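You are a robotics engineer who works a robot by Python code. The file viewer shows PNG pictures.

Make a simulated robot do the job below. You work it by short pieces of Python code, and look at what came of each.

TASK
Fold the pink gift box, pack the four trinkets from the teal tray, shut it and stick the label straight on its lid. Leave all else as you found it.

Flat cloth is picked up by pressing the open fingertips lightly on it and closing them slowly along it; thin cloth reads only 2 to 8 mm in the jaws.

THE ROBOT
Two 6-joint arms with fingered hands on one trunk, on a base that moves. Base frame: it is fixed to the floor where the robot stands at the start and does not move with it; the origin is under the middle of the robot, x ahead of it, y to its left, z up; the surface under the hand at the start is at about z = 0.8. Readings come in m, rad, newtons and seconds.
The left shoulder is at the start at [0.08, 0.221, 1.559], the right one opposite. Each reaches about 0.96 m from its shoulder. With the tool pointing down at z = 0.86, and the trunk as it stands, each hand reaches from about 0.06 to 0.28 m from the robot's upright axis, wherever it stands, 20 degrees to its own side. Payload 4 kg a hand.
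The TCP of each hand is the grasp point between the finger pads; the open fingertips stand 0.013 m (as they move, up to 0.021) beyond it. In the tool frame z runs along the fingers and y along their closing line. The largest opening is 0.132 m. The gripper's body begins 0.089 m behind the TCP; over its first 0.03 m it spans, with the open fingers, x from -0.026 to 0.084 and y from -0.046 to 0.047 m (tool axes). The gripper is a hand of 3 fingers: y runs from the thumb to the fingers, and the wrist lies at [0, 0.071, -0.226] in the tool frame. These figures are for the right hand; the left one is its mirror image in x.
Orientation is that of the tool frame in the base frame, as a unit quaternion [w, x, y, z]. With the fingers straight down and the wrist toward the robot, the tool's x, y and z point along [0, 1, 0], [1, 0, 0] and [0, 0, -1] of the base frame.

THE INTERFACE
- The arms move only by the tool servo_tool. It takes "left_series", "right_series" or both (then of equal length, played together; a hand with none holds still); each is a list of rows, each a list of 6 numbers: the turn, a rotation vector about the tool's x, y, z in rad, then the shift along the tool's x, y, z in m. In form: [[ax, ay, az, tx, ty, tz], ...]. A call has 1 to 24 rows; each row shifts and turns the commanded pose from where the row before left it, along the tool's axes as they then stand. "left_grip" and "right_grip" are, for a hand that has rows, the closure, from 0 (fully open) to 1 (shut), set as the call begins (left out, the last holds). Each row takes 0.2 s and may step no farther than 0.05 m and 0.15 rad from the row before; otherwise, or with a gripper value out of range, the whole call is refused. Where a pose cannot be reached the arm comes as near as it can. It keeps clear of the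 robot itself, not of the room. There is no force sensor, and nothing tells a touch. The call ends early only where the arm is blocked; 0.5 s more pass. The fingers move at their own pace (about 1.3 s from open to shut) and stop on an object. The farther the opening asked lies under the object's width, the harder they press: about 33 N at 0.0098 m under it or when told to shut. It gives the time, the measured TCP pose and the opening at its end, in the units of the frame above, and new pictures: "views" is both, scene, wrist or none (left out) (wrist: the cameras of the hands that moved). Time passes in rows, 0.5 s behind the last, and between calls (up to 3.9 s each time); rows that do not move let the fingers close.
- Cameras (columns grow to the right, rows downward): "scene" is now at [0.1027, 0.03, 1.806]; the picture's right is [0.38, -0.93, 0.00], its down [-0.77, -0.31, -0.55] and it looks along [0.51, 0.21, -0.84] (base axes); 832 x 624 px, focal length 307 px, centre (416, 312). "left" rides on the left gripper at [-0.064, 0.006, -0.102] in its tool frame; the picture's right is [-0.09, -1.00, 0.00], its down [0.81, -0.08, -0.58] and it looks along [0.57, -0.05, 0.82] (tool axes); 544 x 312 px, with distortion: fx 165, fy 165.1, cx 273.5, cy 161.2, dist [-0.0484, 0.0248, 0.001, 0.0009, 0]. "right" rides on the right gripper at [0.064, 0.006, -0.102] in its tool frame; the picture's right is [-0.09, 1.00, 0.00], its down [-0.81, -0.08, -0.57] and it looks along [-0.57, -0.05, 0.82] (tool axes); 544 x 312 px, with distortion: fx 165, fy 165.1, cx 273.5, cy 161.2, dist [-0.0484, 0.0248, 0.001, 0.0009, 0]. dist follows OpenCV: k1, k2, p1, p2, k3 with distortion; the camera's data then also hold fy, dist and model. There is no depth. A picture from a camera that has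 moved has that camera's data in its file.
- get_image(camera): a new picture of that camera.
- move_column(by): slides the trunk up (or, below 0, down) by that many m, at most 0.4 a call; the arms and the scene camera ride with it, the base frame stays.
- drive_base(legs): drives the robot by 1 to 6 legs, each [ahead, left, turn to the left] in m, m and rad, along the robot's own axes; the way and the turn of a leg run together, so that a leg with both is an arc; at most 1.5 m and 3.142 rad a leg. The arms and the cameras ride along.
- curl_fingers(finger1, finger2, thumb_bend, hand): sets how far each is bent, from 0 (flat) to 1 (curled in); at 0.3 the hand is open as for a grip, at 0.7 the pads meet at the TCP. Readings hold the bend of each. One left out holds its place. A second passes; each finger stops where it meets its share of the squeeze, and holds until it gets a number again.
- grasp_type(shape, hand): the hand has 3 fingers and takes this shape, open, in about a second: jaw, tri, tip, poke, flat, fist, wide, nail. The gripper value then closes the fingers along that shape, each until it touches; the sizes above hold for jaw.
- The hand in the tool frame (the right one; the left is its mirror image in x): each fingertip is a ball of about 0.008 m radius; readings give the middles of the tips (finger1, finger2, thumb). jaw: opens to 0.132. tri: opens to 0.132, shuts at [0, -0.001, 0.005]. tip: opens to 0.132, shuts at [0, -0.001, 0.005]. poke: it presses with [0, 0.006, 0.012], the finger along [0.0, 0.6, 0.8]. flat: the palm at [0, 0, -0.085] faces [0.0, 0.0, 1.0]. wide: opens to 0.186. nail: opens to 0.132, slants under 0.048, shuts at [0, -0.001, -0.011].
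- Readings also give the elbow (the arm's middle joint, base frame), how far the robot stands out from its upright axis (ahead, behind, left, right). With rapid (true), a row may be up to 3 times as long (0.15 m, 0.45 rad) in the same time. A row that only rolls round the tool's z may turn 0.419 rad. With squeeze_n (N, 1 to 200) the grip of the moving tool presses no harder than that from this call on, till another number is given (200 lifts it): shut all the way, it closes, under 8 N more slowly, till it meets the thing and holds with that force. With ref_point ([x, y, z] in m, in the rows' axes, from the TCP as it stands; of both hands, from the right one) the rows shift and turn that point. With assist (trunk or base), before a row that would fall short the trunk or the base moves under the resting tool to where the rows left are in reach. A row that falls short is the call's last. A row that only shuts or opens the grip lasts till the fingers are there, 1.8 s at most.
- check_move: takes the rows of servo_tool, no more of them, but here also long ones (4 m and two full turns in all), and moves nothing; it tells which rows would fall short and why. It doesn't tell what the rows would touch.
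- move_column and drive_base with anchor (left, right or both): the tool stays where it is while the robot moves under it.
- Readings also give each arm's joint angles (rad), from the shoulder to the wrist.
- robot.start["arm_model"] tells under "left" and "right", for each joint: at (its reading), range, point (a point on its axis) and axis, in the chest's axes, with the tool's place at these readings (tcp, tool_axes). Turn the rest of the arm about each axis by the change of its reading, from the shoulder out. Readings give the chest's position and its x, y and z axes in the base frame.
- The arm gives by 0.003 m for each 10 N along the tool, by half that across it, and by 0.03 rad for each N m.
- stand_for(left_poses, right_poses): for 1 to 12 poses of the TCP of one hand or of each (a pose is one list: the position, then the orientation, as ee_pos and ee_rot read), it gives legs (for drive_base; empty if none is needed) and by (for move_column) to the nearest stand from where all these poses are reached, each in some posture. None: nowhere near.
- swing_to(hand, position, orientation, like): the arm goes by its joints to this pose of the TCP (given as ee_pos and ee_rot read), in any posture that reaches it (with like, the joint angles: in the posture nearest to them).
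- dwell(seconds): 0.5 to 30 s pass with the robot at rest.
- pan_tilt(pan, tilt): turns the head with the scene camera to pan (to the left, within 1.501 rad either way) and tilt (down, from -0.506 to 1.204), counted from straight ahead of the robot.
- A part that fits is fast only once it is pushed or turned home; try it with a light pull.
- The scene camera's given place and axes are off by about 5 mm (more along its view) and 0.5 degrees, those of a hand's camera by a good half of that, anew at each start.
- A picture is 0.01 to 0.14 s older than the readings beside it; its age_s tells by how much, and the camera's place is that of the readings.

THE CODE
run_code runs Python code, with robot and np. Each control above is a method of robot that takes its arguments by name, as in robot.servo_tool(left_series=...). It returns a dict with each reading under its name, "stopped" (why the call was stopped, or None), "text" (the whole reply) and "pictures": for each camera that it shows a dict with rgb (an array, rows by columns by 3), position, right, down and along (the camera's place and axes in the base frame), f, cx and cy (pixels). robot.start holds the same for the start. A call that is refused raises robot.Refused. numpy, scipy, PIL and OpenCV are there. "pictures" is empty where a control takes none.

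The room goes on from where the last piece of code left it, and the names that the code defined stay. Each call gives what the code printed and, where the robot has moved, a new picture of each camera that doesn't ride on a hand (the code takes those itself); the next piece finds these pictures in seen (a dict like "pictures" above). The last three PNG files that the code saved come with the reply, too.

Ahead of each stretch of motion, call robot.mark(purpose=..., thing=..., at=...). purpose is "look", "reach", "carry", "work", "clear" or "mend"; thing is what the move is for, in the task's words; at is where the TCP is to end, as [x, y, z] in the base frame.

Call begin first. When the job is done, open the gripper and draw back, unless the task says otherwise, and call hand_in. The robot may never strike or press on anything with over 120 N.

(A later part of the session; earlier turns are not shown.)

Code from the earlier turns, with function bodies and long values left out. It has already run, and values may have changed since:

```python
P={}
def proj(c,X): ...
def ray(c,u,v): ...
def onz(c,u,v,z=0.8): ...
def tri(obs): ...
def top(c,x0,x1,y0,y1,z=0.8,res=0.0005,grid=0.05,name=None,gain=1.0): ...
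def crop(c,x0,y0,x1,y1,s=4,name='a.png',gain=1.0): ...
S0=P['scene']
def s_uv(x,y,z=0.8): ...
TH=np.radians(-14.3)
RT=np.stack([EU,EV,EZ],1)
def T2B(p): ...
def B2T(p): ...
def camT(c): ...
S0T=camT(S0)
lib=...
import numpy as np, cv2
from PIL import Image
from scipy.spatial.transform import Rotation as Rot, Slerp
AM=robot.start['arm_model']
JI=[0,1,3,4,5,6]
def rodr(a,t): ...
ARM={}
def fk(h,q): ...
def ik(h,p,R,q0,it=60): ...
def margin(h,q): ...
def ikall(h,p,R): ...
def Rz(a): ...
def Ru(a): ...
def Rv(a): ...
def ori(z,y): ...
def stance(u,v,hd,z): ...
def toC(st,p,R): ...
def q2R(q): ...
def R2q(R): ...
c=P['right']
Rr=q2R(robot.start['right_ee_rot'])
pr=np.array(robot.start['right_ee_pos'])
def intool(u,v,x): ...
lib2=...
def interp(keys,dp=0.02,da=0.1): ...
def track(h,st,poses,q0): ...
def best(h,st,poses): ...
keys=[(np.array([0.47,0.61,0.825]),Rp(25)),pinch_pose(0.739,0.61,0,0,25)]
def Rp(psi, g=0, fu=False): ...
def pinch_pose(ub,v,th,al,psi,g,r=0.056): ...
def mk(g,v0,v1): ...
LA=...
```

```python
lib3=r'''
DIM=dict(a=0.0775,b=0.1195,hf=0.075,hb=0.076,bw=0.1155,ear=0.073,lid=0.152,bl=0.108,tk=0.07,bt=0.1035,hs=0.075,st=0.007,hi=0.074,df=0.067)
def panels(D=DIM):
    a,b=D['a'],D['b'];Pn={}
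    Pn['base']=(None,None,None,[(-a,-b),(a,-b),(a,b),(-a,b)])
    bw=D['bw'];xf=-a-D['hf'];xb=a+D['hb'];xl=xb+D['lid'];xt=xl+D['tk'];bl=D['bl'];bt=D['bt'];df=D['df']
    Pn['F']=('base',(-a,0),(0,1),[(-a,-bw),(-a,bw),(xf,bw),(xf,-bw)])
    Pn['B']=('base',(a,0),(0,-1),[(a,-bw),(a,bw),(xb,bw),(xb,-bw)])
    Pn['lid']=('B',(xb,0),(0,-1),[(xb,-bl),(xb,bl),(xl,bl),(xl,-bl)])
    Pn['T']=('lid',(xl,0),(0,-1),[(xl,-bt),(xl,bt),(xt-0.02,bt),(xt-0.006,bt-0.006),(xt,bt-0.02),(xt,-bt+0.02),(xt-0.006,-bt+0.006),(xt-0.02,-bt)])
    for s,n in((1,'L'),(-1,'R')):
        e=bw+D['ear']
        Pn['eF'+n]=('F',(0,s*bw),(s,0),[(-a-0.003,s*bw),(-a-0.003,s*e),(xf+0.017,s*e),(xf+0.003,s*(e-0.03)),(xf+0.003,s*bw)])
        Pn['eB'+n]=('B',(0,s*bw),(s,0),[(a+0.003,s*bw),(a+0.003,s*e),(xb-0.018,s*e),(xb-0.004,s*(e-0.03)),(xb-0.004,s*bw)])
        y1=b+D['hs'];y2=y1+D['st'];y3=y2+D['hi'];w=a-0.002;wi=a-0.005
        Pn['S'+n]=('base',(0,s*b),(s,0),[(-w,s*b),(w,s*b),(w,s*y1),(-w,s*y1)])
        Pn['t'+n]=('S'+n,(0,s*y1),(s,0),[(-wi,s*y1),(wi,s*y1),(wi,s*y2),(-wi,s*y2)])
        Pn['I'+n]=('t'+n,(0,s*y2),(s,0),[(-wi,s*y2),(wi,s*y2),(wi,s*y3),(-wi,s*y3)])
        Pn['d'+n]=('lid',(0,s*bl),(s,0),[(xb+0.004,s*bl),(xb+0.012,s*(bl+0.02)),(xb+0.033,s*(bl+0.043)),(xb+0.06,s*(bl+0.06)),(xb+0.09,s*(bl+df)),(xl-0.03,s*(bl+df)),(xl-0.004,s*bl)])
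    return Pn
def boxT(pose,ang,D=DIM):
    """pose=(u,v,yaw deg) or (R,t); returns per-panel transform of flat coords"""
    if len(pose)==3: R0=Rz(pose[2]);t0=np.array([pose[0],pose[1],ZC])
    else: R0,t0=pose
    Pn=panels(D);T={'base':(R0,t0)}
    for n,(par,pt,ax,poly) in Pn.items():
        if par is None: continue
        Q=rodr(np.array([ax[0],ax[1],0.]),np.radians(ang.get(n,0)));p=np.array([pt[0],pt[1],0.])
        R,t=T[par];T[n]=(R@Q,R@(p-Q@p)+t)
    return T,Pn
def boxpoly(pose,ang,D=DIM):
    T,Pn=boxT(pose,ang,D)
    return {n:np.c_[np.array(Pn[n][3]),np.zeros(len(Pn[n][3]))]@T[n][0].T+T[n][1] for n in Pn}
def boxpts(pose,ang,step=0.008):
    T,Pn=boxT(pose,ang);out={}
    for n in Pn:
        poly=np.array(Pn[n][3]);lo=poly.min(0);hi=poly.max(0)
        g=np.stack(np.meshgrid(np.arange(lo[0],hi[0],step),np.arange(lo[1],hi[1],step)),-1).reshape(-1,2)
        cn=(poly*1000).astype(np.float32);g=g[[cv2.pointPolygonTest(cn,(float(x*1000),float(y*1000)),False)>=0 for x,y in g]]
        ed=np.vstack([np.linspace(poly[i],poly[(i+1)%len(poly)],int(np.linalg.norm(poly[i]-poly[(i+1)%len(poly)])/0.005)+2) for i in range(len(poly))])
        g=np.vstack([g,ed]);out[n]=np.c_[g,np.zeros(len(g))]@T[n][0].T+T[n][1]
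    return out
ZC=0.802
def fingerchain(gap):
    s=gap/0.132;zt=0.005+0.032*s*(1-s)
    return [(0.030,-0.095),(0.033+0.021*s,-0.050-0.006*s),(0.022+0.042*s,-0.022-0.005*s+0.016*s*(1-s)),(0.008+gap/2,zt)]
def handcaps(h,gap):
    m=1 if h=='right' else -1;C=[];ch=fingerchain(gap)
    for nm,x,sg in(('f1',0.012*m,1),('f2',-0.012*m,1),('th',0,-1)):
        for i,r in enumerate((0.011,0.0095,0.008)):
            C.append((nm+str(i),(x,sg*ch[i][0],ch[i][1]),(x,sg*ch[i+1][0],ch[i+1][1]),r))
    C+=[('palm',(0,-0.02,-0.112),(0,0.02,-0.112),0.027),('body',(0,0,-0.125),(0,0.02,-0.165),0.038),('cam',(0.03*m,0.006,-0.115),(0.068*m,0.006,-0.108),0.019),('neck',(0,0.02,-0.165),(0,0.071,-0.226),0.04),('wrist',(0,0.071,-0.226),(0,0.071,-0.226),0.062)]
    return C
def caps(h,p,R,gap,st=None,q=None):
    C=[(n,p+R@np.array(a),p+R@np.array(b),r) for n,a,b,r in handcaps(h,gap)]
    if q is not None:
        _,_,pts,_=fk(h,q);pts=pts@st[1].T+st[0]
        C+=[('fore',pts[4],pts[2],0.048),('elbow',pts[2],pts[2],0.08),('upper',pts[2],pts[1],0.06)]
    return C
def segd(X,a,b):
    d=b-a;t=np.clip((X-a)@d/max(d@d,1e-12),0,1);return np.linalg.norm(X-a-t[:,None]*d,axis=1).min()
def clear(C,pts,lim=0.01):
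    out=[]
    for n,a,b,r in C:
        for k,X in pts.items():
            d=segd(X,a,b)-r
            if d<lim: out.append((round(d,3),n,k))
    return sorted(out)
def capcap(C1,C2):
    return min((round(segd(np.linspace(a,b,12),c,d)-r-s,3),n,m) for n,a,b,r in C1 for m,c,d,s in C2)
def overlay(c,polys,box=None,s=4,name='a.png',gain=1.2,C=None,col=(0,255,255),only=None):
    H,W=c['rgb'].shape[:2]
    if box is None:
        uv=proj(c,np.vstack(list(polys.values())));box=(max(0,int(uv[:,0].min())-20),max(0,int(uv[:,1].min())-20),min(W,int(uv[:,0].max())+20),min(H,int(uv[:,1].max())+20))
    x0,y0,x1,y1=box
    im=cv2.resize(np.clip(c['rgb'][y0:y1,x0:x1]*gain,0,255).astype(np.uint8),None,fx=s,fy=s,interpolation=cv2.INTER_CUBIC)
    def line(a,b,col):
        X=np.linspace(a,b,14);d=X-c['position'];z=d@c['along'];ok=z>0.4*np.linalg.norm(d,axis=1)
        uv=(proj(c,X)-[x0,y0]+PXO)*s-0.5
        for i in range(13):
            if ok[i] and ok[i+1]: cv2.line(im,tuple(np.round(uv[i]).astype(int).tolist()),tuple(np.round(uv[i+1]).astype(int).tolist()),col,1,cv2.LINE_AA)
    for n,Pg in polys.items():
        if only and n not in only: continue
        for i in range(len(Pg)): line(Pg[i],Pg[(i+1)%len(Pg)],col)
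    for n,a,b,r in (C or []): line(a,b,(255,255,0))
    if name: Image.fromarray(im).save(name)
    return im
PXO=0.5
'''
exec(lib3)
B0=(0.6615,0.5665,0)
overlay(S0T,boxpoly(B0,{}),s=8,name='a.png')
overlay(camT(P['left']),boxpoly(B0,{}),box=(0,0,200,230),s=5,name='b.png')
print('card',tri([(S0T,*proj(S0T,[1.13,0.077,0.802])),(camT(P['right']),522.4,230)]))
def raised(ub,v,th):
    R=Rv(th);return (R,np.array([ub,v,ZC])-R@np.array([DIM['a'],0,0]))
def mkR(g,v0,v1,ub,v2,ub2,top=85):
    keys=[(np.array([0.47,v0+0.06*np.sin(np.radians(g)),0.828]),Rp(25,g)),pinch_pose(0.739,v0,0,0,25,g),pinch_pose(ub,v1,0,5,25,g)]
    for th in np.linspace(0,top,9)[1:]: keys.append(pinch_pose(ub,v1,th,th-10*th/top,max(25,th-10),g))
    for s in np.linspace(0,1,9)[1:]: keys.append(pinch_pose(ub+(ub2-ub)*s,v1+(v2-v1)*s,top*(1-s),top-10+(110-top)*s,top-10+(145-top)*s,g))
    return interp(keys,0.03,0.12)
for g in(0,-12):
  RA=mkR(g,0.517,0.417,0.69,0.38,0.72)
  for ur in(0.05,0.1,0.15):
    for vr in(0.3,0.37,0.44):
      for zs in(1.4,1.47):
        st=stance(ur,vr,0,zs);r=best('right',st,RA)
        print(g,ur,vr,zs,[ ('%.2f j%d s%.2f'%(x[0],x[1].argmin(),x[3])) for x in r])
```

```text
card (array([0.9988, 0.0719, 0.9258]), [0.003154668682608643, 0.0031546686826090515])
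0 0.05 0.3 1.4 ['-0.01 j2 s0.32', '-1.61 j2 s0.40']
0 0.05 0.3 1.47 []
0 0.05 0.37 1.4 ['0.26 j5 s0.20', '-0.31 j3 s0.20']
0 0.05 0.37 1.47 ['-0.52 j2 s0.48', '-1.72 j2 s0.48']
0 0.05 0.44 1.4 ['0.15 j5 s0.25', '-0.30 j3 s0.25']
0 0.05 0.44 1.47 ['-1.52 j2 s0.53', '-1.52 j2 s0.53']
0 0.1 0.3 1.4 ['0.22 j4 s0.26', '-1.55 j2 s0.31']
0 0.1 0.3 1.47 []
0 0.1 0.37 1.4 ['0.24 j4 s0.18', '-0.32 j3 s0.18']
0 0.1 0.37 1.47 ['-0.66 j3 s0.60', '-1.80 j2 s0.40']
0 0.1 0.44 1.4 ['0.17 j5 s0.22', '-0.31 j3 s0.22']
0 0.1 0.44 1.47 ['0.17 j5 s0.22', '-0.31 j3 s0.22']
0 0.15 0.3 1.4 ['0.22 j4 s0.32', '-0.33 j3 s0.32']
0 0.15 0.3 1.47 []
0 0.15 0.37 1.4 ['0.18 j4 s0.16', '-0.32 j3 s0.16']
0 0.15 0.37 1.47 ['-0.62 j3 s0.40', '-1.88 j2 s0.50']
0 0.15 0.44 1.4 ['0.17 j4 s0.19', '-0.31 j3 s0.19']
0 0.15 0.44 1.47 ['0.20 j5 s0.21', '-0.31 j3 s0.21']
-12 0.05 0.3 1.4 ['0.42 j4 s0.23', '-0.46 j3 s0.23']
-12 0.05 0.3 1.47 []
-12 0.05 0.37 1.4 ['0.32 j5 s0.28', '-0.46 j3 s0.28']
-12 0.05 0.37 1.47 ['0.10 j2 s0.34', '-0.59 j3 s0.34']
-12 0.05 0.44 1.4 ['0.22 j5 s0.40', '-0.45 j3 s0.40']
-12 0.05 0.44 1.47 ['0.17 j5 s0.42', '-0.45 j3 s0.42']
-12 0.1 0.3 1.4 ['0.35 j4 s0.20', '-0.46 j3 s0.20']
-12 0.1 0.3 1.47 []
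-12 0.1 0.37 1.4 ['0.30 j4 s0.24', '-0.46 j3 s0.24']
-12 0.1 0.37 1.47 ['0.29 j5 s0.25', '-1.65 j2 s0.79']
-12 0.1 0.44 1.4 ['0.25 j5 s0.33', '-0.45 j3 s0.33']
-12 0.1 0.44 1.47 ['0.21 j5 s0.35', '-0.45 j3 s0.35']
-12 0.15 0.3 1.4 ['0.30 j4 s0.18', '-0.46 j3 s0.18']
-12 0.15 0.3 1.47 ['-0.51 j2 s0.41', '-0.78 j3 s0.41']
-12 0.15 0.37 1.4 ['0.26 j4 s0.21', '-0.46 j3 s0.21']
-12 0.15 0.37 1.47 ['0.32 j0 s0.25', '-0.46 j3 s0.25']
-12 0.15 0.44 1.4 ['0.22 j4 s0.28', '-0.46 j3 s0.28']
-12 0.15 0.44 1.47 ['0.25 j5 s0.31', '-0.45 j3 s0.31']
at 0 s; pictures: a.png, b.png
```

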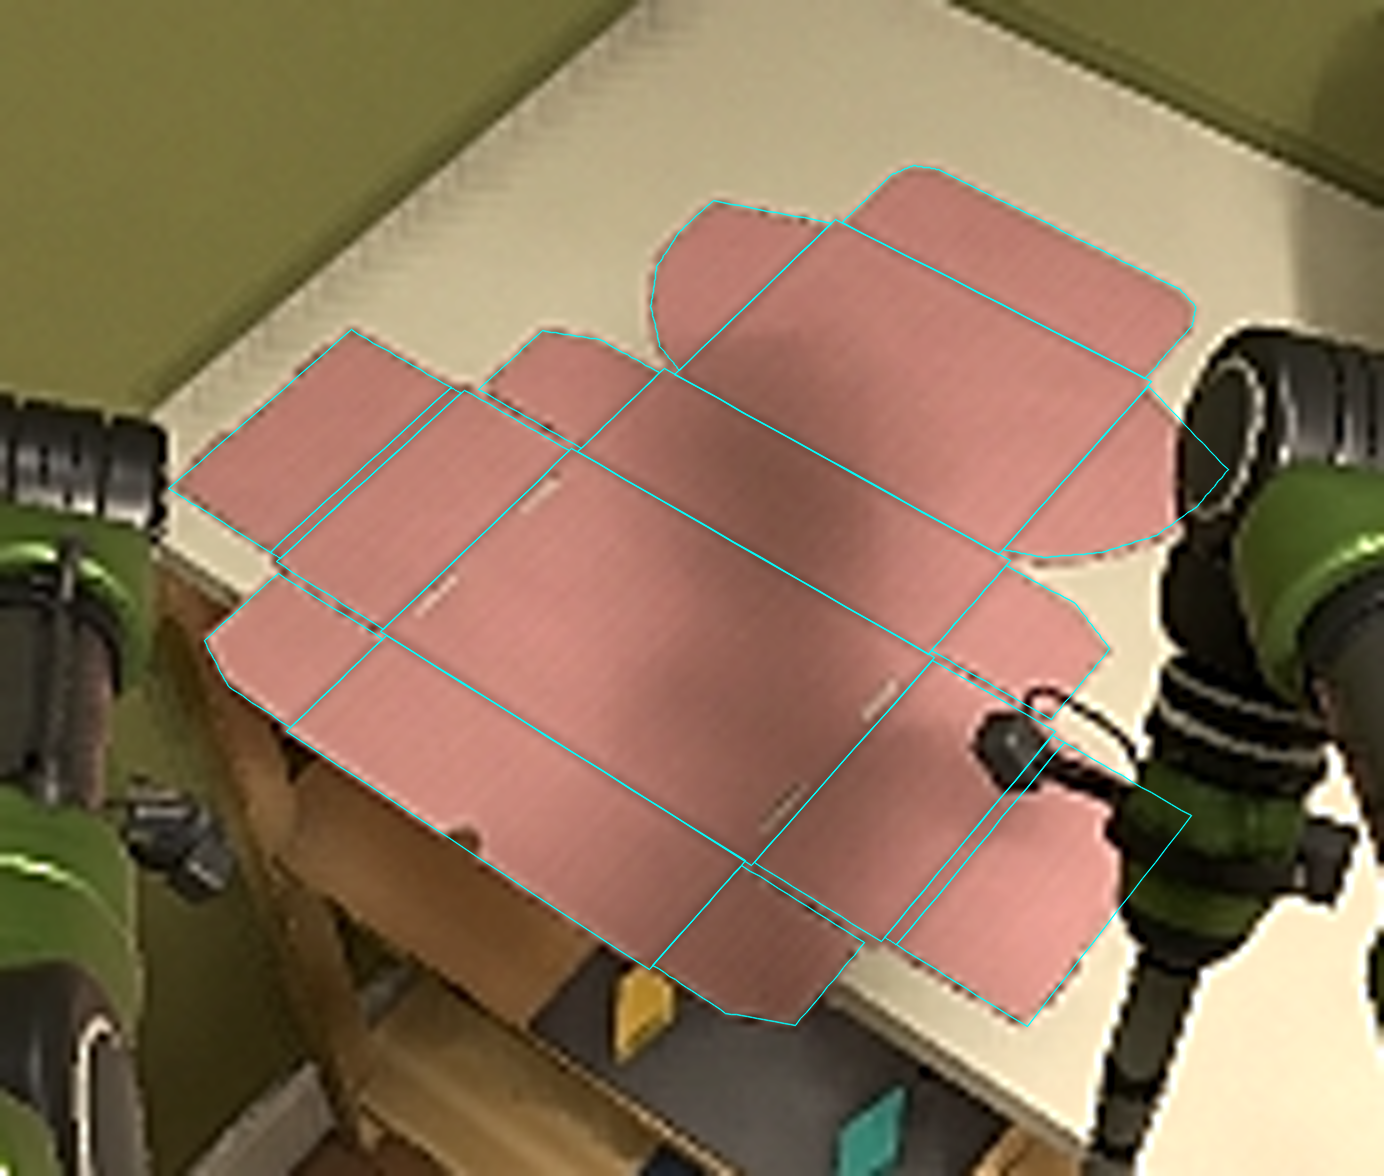

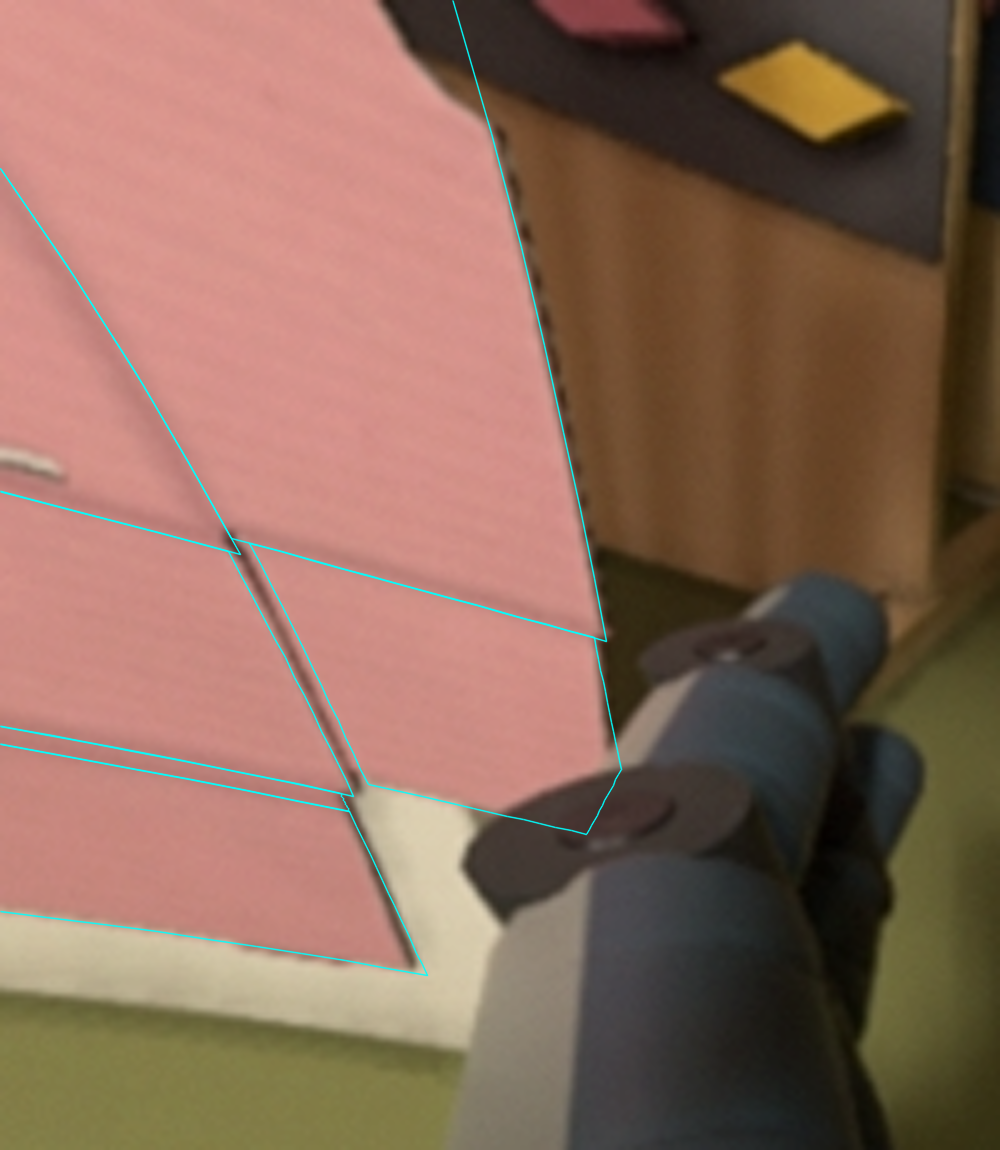

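```python
def tilt(out_v,back_u,roll):
    """hand pointing down; its rear leans by out_v deg to +v and back_u deg to +u; roll = azimuth (deg from +u) of tool y"""
    z=np.array([-np.tan(np.radians(back_u)),-np.tan(np.radians(out_v)),-1.]);z/=np.linalg.norm(z)
    k=np.cross([0,0,-1.],z);s=np.linalg.norm(k);Q=rodr(k/s,np.arcsin(s)) if s>1e-9 else np.eye(3)
    return Q@ori([0,0,-1],[np.cos(np.radians(roll)),np.sin(np.radians(roll)),0])
for (ur,vr,zs) in[(0.1,0.42,1.47),(0.15,0.42,1.47)]:
  st=stance(ur,vr,0,zs)
  for th in(80,):
    pts=boxpts(raised(0.69,0.467,th),{'B':th,'F':-10});pts={k:pts[k] for k in('base','F','eFL','SL','IL')}
    pr_,Rr_=pinch_pose(0.69,0.417,th,th-10,th-10,-12);qr=ikall('right',*toC(st,pr_,Rr_))[0];CR=caps('right',pr_,Rr_,0,st,qr)
    res=[]
    for ov in(-15,0,15,30):
      for bu in(-10,0,15):
        for ro in(45,90,135,-135,-90,-45):
            R=tilt(ov,bu,ro);p=np.array([0.748,0.555,0.811])-R[:,2]*0.005
            for q in ikall('left',*toC(st,p,R)):
                m=margin('left',q).min()
                if m>0.08:
                    C=caps('left',p,R,0,st,q);c=clear(C,pts,0.1)[0]
                    res.append((c[0],ov,bu,ro,round(m,2),c[1:],capcap(C,CR),q.round(2)))
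    res.sort(key=lambda r:-r[0]);print(ur,vr,zs,th)
    for r in res[:14]: print('  ',*r)
```

```text
0.1 0.42 1.47 80
   0.038 -15 15 135 0.31 ('f22', 'base') (np.float64(0.086), 'elbow', 'wrist') [-0.17  0.78  0.34  0.26 -0.87  2.38]
   0.035 15 15 -135 0.4 ('cam', 'SL') (np.float64(0.097), 'elbow', 'wrist') [-0.13  0.74  0.43 -0.32 -0.99 -2.08]
   0.034 0 15 135 0.38 ('fore', 'eFL') (np.float64(0.116), 'elbow', 'wrist') [-0.06  0.74  0.42  0.58 -0.94  2.19]
   0.034 0 15 135 0.3 ('fore', 'eFL') (np.float64(0.116), 'elbow', 'wrist') [-0.06  0.73  0.42 -2.56  0.94 -0.95]
   0.026 30 15 -135 0.42 ('fore', 'eFL') (np.float64(0.126), 'elbow', 'wrist') [-0.02  0.71  0.45  0.   -0.92 -2.27]
   0.023 -15 0 90 0.18 ('fore', 'F') (np.float64(0.101), 'neck', 'th2') [-0.14  0.65  0.59 -2.68  1.22 -1.59]
   0.023 -15 0 90 0.56 ('fore', 'F') (np.float64(0.101), 'neck', 'th2') [-0.14  0.65  0.59  0.46 -1.22  1.55]
   0.019 0 0 90 0.52 ('fore', 'eFL') (np.float64(0.128), 'elbow', 'wrist') [-0.03  0.65  0.56  0.74 -1.28  1.35]
   0.019 0 0 90 0.46 ('fore', 'eFL') (np.float64(0.128), 'elbow', 'wrist') [-0.03  0.65  0.56 -2.41  1.28 -1.79]
   0.018 0 -10 45 0.43 ('palm', 'base') (np.float64(0.116), 'elbow', 'wrist') [-0.06  0.71  0.47  0.5  -1.52  0.69]
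   0.018 0 -10 45 0.22 ('palm', 'base') (np.float64(0.116), 'elbow', 'wrist') [-0.06  0.71  0.47 -2.65  1.52 -2.45]
   0.017 -15 -10 45 0.35 ('palm', 'base') (np.float64(0.086), 'elbow', 'wrist') [-0.17  0.76  0.39  0.29 -1.44  0.89]
   -0.002 30 -10 -45 0.24 ('cam', 'base') (np.float64(0.127), 'elbow', 'wrist') [-0.02  0.8   0.27  0.01 -1.39 -0.85]
   -0.003 15 -10 -45 0.43 ('cam', 'base') (np.float64(0.098), 'elbow', 'wrist') [-0.13  0.72  0.46 -0.19 -1.54 -0.64]
0.15 0.42 1.47 80
   0.04 -15 15 90 0.09 ('f22', 'base') (np.float64(0.101), 'elbow', 'wrist') [-0.13  0.87  0.13  0.51 -1.22  1.56]
   0.04 -15 15 90 0.09 ('f22', 'base') (np.float64(0.101), 'elbow', 'wrist') [-0.13  0.87  0.12 -2.64  1.22 -1.58]
   0.04 -15 15 90 0.26 ('f22', 'base') (np.float64(0.096), 'elbow', 'wrist') [-0.13  0.79  0.29  0.49 -1.3   1.61]
   0.04 -15 15 90 0.21 ('f22', 'base') (np.float64(0.095), 'elbow', 'wrist') [-0.13  0.79  0.3  -2.65  1.3  -1.53]
   0.034 0 0 45 0.31 ('th0', 'base') (np.float64(0.112), 'elbow', 'wrist') [-0.06  0.66  0.55  0.51 -1.7   0.78]
   0.034 0 0 45 0.23 ('th0', 'base') (np.float64(0.112), 'elbow', 'wrist') [-0.06  0.66  0.55 -2.63  1.7  -2.36]
   0.033 -15 0 45 0.37 ('th0', 'base') (np.float64(0.083), 'elbow', 'wrist') [-0.17  0.69  0.5   0.32 -1.64  0.97]
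   0.026 30 0 90 0.2 ('wrist', 'IL') (np.float64(0.176), 'elbow', 'wrist') [ 0.17  0.7   0.24  1.19 -1.5   0.92]
   0.026 30 0 90 0.2 ('wrist', 'IL') (np.float64(0.176), 'elbow', 'wrist') [ 0.17  0.7   0.24 -1.95  1.5  -2.22]
   0.02 30 15 -90 0.39 ('cam', 'SL') (np.float64(0.113), 'elbow', 'wrist') [-0.06  0.72  0.42 -0.18 -1.38 -1.54]
   0.018 15 0 -45 0.28 ('cam', 'base') (np.float64(0.094), 'elbow', 'wrist') [-0.13  0.67  0.55 -0.18 -1.73 -0.7 ]
   0.018 30 -10 45 0.09 ('palm', 'SL') (np.float64(0.171), 'elbow', 'wrist') [ 0.14  0.78  0.12  0.83 -1.62  0.18]
   0.018 30 -10 45 0.11 ('palm', 'SL') (np.float64(0.166), 'elbow', 'wrist') [ 0.14  0.69  0.3  -2.31  1.69 -2.89]
   0.018 30 -10 45 0.27 ('palm', 'SL') (np.float64(0.166), 'elbow', 'wrist') [ 0.14  0.7   0.3   0.83 -1.69  0.25]
at 0 s; pictures: none, as the robot has not moved
```

```python
lib4=r'''
LAST=dict(robot.start); CMD={}; GRIP={'left':0.,'right':0.}; LOG=[]
KNOWN=('t:','left_','right_','trunk travel','robot x','stands out','chest ','head pan')
def upd(r,quiet=False):
    for k,v in r.items():
        if k!='pictures': LAST[k]=v
    ex=[l for l in r['text'].split('\n') if l.strip() and not l.startswith(KNOWN)]
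    if r.get('stopped') or (ex and not quiet): print('>>',r.get('stopped'),ex)
    LOG.append({k:v for k,v in r.items() if k!='pictures'})
    return r
def pose(h): return B2T(LAST[h+'_ee_pos']),RT.T@q2R(LAST[h+'_ee_rot'])
def jq(h): return np.array(LAST[h+'_joint angles'])[JI]
def curst(): return B2T(LAST['chest position']),RT.T@Rot.from_matrix(np.array(LAST['chest axes']).T).as_matrix()
def resync(h=None):
    for k in([h] if h else['left','right']): CMD[k]=pose(k)
def show():
    for h in('left','right'):
        p,R=pose(h);d=p-CMD[h][0];e=np.degrees(Rot.from_matrix(R@CMD[h][1].T).as_rotvec())
        print(h,'p',p.round(4),'err mm',(d*1000).round(1),'deg',e.round(1),'gap',LAST[h+'_finger_gap'],'q',jq(h).round(2))
def rows_of(h,poses):
    p0,R0=CMD[h];rows=[]
    for p,R in poses:
        rows.append([float(x) for x in np.r_[Rot.from_matrix(R0.T@R).as_rotvec(),R0.T@(p-p0)]]);p0,R0=p,R
    return rows
def path(h,keys,dp=0.025,da=0.12): return interp([CMD[h]]+list(keys),dp,da)[1:]
def resample(start,poses,n):
    A=[start]+list(poses);out=[]
    for i in range(1,n+1):
        s=i*(len(A)-1)/n;k=min(int(s),len(A)-2);f=s-k
        out.append((A[k][0]+(A[k+1][0]-A[k][0])*f,A[k][1]@Rot.from_rotvec(f*Rot.from_matrix(A[k][1].T@A[k+1][1]).as_rotvec()).as_matrix()))
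    return out
def play(left=None,right=None,lg=None,rg=None,**kw):
    S={h:list(s) for h,s in(('left',left),('right',right)) if s is not None}
    n=max(len(s) for s in S.values())
    for h in S:
        if len(S[h])<n: S[h]=resample(CMD[h],S[h],n)
    k=int(np.ceil(n/24));m=int(np.ceil(n/k))
    for i in range(0,n,m):
        a=dict(kw)
        for h,g in(('left',lg),('right',rg)):
            if h in S:
                a[h+'_series']=rows_of(h,S[h][i:i+m])
                if g is not None and i==0: a[h+'_grip']=float(g);GRIP[h]=g
        r=upd(robot.servo_tool(**a))
        for h in S: CMD[h]=S[h][i:i+m][-1]
        if r.get('stopped'): print('STOPPED in chunk',i);break
    show();return r
def chk(h,poses,pts=None,gap=0.0,lim=0.005,other=True):
    st=curst();qs,m,e,s=track(h,st,poses,jq(h))
    print('chk',h,len(poses),'rows; margin',m.round(2),'ikerr %.4f step %.2f'%(e,s))
    o='left' if h=='right' else 'right';CO=caps(o,*pose(o),LAST[o+'_finger_gap'],st,jq(o));wo=[];zz=[];vv=[];hit=[]
    for i,((p,R),q) in enumerate(zip(poses,qs)):
        C=caps(h,p,R,gap,st,q)
        if other: wo.append(capcap(C,CO)+(i,))
        zz.append(min((round(min(a[2],b[2])-r,4),n,i) for n,a,b,r in C));vv.append(max(max(a[1],b[1])+r for n,a,b,r in C))
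        if pts is not None:
            c=clear(C,pts(i) if callable(pts) else pts,lim)
            if c: hit.append((i,[(float(x[0]),x[1],x[2]) for x in c[:3]]))
    print('   other arm',min(wo) if wo else None,'lowest',min(zz),'max v %.3f'%max(vv))
    for x in hit: print('   ',x)
    return qs
def mark(purpose,thing,p): robot.mark(purpose=purpose,thing=thing,at=[float(x) for x in T2B(p)])
def pic(c): return camT(robot.get_image(camera=c)['pictures'][c])
def swing(h,p,R,like=None):
    a=dict(hand=h,position=[float(x) for x in T2B(p)],orientation=R2q(RT@R))
    if like is not None: a['like']=[float(x) for x in np.insert(like,2,0)]
    r=upd(robot.swing_to(**a));CMD[h]=(np.array(p,float),R);show();return r
def G(gap): return float(np.clip(1-gap/0.132,0,1))
'''
exec(lib4);resync()
c=P['right']
print('column foot',onz(c,136,67.5,0.256),onz(c,164,120,0.256))
ST1=stance(0.12,0.42,0,1.47);st0=curst()
def rel(p,R): # pose wanted at ST1 -> pose at the present stand
    pc,Rc=toC(ST1,p,R);return st0[0]+st0[1]@pc,st0[1]@Rc
preR=(np.array([0.445,0.495,0.85]),Rp(30,-12));preL=(np.array([0.74,0.60,0.97]),tilt(0,0,80))
print(ikall('right',*toC(ST1,*preR)),ikall('left',*toC(ST1,*preL)))
print(T2B(rel(*preR)[0]),T2B(rel(*preL)[0]))
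RA=interp([preR]+mkR(-12,0.517,0.417,0.69,0.38,0.72),0.03,0.12)
for x in best('right',ST1,RA): print(x[0],x[1],x[2],x[3]);print(x[4][::4].round(2))
pl=path('left',[rel(*preL)],0.035,0.12);chk('left',pl,other=False)
print(robot.check_move(left_series=rows_of('left',pl))['text'])
```

```text
column foot [-0.063   0.1205  0.256 ] [-0.0528 -0.131   0.256 ]
[array([-1.5125, -0.1899,  1.2658, -1.8351, -1.4655, -0.9371]), array([-1.5122, -0.1898,  1.2654,  1.3063,  1.4655,  2.2048])] [array([ 0.0531,  0.4837,  1.3067, -2.4211,  1.8866, -1.5987]), array([ 0.0533,  0.4838,  1.3066,  0.7206, -1.8867,  1.5427])]
[0.3219 0.0738 0.9377] [0.6172 0.179  1.0566]
0.26425549964369377 [0.355  0.715  0.4958 0.7464 0.4518 0.2651] 8.6256476714755e-05 0.2983100433635816
[[-1.51 -0.19  1.27 -1.84 -1.47 -0.94]
 [-1.3   0.03  0.81 -2.06 -1.44 -0.66]
 [-1.29 -0.16  0.99 -2.07 -1.44 -0.64]
 [-1.27 -0.34  1.34 -2.06 -1.34 -0.79]
 [-1.09 -0.42  1.68 -2.02 -1.05 -0.96]
 [-0.78 -0.37  2.02 -1.24 -0.66 -1.72]
 [-0.52 -0.07  2.03 -0.37 -0.95 -2.53]
 [-0.45  0.05  1.98 -0.16 -1.26 -2.64]
 [-0.4   0.08  1.9  -0.04 -1.45 -2.65]
 [-0.35  0.14  1.69  0.07 -1.54 -2.67]
 [-0.29  0.28  1.3   0.16 -1.54 -2.72]]
-0.45436553208530417 [ 0.3553  0.715   0.496  -0.4535  0.4519  0.4433] 8.62462758390659e-05 0.2982993004004675
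[[-1.51 -0.19  1.27  1.31  1.47  2.2 ]
 [-1.3   0.03  0.81  1.08  1.44  2.49]
 [-1.29 -0.16  0.99  1.07  1.44  2.5 ]
 [-1.27 -0.34  1.34  1.08  1.34  2.35]
 [-1.09 -0.42  1.68  1.13  1.05  2.18]
 [-0.78 -0.37  2.02  1.9   0.66  1.42]
 [-0.52 -0.07  2.03  2.77  0.95  0.61]
 [-0.45  0.05  1.98  2.98  1.26  0.5 ]
 [-0.4   0.08  1.9   3.1   1.45  0.49]
 [-0.35  0.14  1.69  3.21  1.54  0.47]
 [-0.29  0.28  1.3   3.3   1.54  0.42]]
chk left 12 rows; margin [ 1.37  1.6   0.84  2.14 -0.21  1.46] ikerr 0.0000 step 0.20
   other arm None lowest (np.float64(0.8976), 'f12', 0) max v 0.660
left hand would fall short: row 2, 3, 4, 5, 6, 7, 8, 9, 10, 11, 12 (row 2: joint 5 at its end (1 is at the shoulder); short by 0.033 m and 0.122 rad; another posture of the arm reaches the last pose; with assist the robot looks for a place from which the rows are in reach)
left fingertips at the last pose, as now bent (base frame): [[0.64, 0.25, 1.054], [0.617, 0.254, 1.054], [0.603, 0.105, 1.055]]
at 0 s; pictures: scene
```

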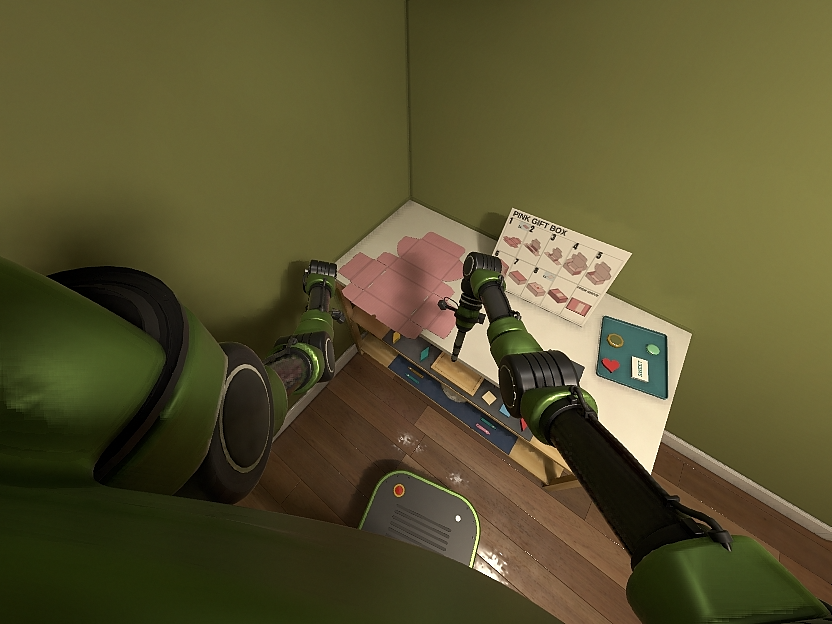

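```python
ST1=stance(0.10,0.425,0,1.46)
preR=(np.array([0.44,0.495,0.85]),Rp(30,-12));preL=(np.array([0.70,0.62,0.99]),tilt(0,0,80))
qR=[q for q in ikall('right',*toC(ST1,*preR)) if q[4]<0][0];qL=[q for q in ikall('left',*toC(ST1,*preL)) if q[4]<0][0]
print(qR,qL)
def jpath(h,q1,st,gap=0.132,q0=None):
    out=[];q0=jq(h) if q0 is None else q0
    for s in np.linspace(0,1,11):
        q=q0+(q1-q0)*s;p,R,_,_=fk(h,q);p=st[0]+st[1]@p;R=st[1]@R
        out.append((p,R,caps(h,p,R,gap,st,q)))
    return out
JR=jpath('right',qR,st0);JL=jpath('left',qL,st0)
for a,b in zip(JR,JL): print(a[0].round(2),b[0].round(2),capcap(b[2],JR[-1][2]))
```

```text
[-1.4502 -0.2155  1.3227 -1.8619 -1.4038 -0.9521] [ 0.0836  0.4444  1.458   0.7495 -1.9893  1.6001]
[0.53 0.2  1.  ] [0.33 0.59 0.9 ] (np.float64(0.25), 'elbow', 'body')
[0.51 0.2  0.96] [0.37 0.59 0.91] (np.float64(0.243), 'elbow', 'body')
[0.48 0.2  0.92] [0.4  0.58 0.93] (np.float64(0.237), 'elbow', 'body')
[0.47 0.19 0.9 ] [0.43 0.57 0.94] (np.float64(0.23), 'elbow', 'body')
[0.45 0.19 0.89] [0.46 0.55 0.96] (np.float64(0.223), 'elbow', 'body')
[0.43 0.18 0.88] [0.49 0.52 0.98] (np.float64(0.216), 'elbow', 'body')
[0.41 0.17 0.88] [0.5  0.49 1.  ] (np.float64(0.209), 'elbow', 'palm')
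[0.38 0.17 0.89] [0.52 0.46 1.02] (np.float64(0.202), 'elbow', 'palm')
[0.36 0.16 0.9 ] [0.53 0.42 1.04] (np.float64(0.195), 'elbow', 'palm')
[0.34 0.16 0.92] [0.53 0.38 1.06] (np.float64(0.189), 'elbow', 'palm')
[0.31 0.15 0.95] [0.53 0.34 1.09] (np.float64(0.182), 'elbow', 'palm')
at 0 s; pictures: none, as the robot has not moved
```

```python
preL=(np.array([0.72,0.61,0.95]),tilt(0,0,90));qL=[q for q in ikall('left',*toC(ST1,*preL)) if q[4]<0][0];print(qL)
mark('reach','pink gift box',rel(*preR)[0]);swing('right',*rel(*preR),like=qR)
mark('reach','pink gift box',rel(*preL)[0]);swing('left',*rel(*preL),like=qL)
print(LAST['chest position'],LAST['stands out'])
```

```text
[ 0.0657  0.4456  1.3382  0.7161 -1.7777  1.6616]
left p [0.3288 0.595  0.8978] err mm [-0.1  0.3  0.5] deg [0. 0. 0.] gap 0.1319 q [ 0.55  0.48  0.84 -0.36 -1.93 -0.56]
right p [0.3107 0.1506 0.9472] err mm [ 1.3  0.7 -0.5] deg [-0.2  0.2  0.2] gap 0.132 q [-1.45 -0.22  1.33 -1.86 -1.4  -0.96]
left p [0.5531 0.3293 1.0462] err mm [ 0.4 -1.4 -0.4] deg [ 0.3 -0.2 -0. ] gap 0.1319 q [ 0.06  0.44  1.35  0.72 -1.78  1.67]
right p [0.3112 0.1512 0.9465] err mm [ 1.7  1.2 -1.2] deg [ 0.  -0.1  0.1] gap 0.132 q [-1.45 -0.22  1.33 -1.86 -1.4  -0.95]
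[0.0042, 0.0011, 1.5586] [0.706, 0.29, 0.312, 0.338]
at 7 s; pictures: scene
```

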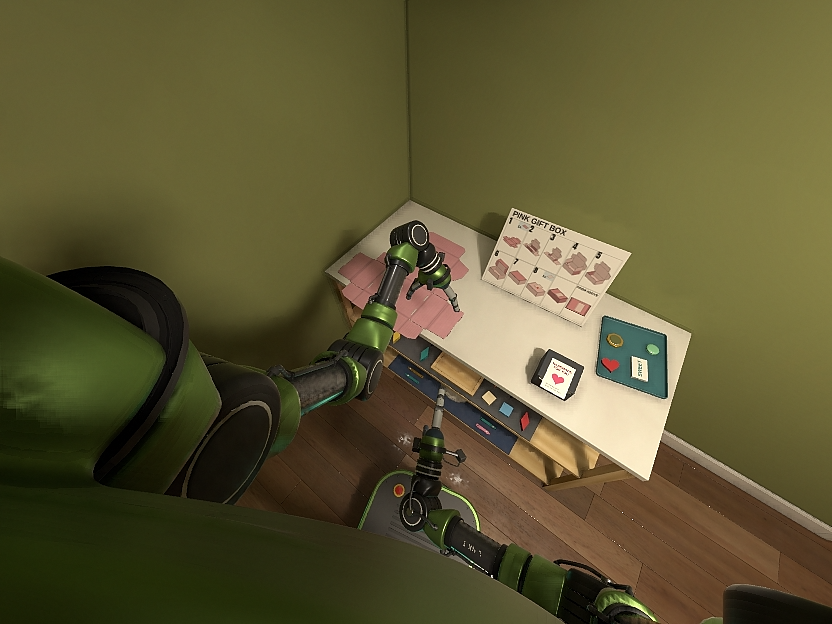

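```python
S1=camT(seen['scene']);L1=pic('left');R1=pic('right')
def leg_to(u,v,hd=0):
    x,y,a=LAST['robot x, y, heading'];t=T2B([u,v,0]);d=Rz(-np.degrees(a))@np.array([t[0]-x,t[1]-y,0]);th=TH+np.radians(hd)-a
    if abs(th)<1e-4: return [float(d[0]),float(d[1]),0.0]
    V=np.array([[np.sin(th),-(1-np.cos(th))],[1-np.cos(th),np.sin(th)]])/th
    return [float(x) for x in np.r_[np.linalg.solve(V,d[:2]),th]]
mark('reach','pink gift box',preR[0])
upd(robot.move_column(by=1.46-LAST['chest position'][2]))
lg=leg_to(0.10,0.425);print(lg)
upd(robot.drive_base(legs=[lg]))
upd(robot.pan_tilt(pan=0.0,tilt=1.0))
resync();show();print(curst(),LAST['robot x, y, heading'])
S2=pic('scene');L2=pic('left');R2=pic('right')
src=np.float32([[512.5,207.5],[632,253],[582,327],[481,281]])
H=cv2.getPerspectiveTransform(src,np.float32([[50,50],[1550,50],[1550,1000],[50,1000]]))
Image.fromarray(cv2.warpPerspective(S1['rgb'],H,(1600,1050),flags=cv2.INTER_CUBIC)).save('c.png')
overlay(S2,boxpoly(B0,{}),s=5,name='a.png')
Image.fromarray(np.vstack([overlay(c,boxpoly(B0,{}),box=(0,0,544,312),s=2.5,name=None) for c in(L2,R2)])).save('b.png')
```

```text
[0.15358588528695766, 0.41064868569262974, -0.24958208303518914]
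left p [0.716  0.6167 0.948 ] err mm [0. 0. 0.] deg [0. 0. 0.] gap 0.1319 q [ 0.06  0.44  1.35  0.72 -1.78  1.66]
right p [0.4377 0.5003 0.8482] err mm [0. 0. 0.] deg [0. 0. 0.] gap 0.132 q [-1.45 -0.22  1.32 -1.87 -1.4  -0.95]
(array([0.1025, 0.4307, 1.4604]), array([[ 1.    , -0.0035,  0.0018],
       [ 0.0035,  1.    ,  0.0003],
       [-0.0018, -0.0003,  1.    ]])) [0.2055, 0.3921, -0.248]
at 13 s; pictures: scene, c.png, a.png, b.png
```

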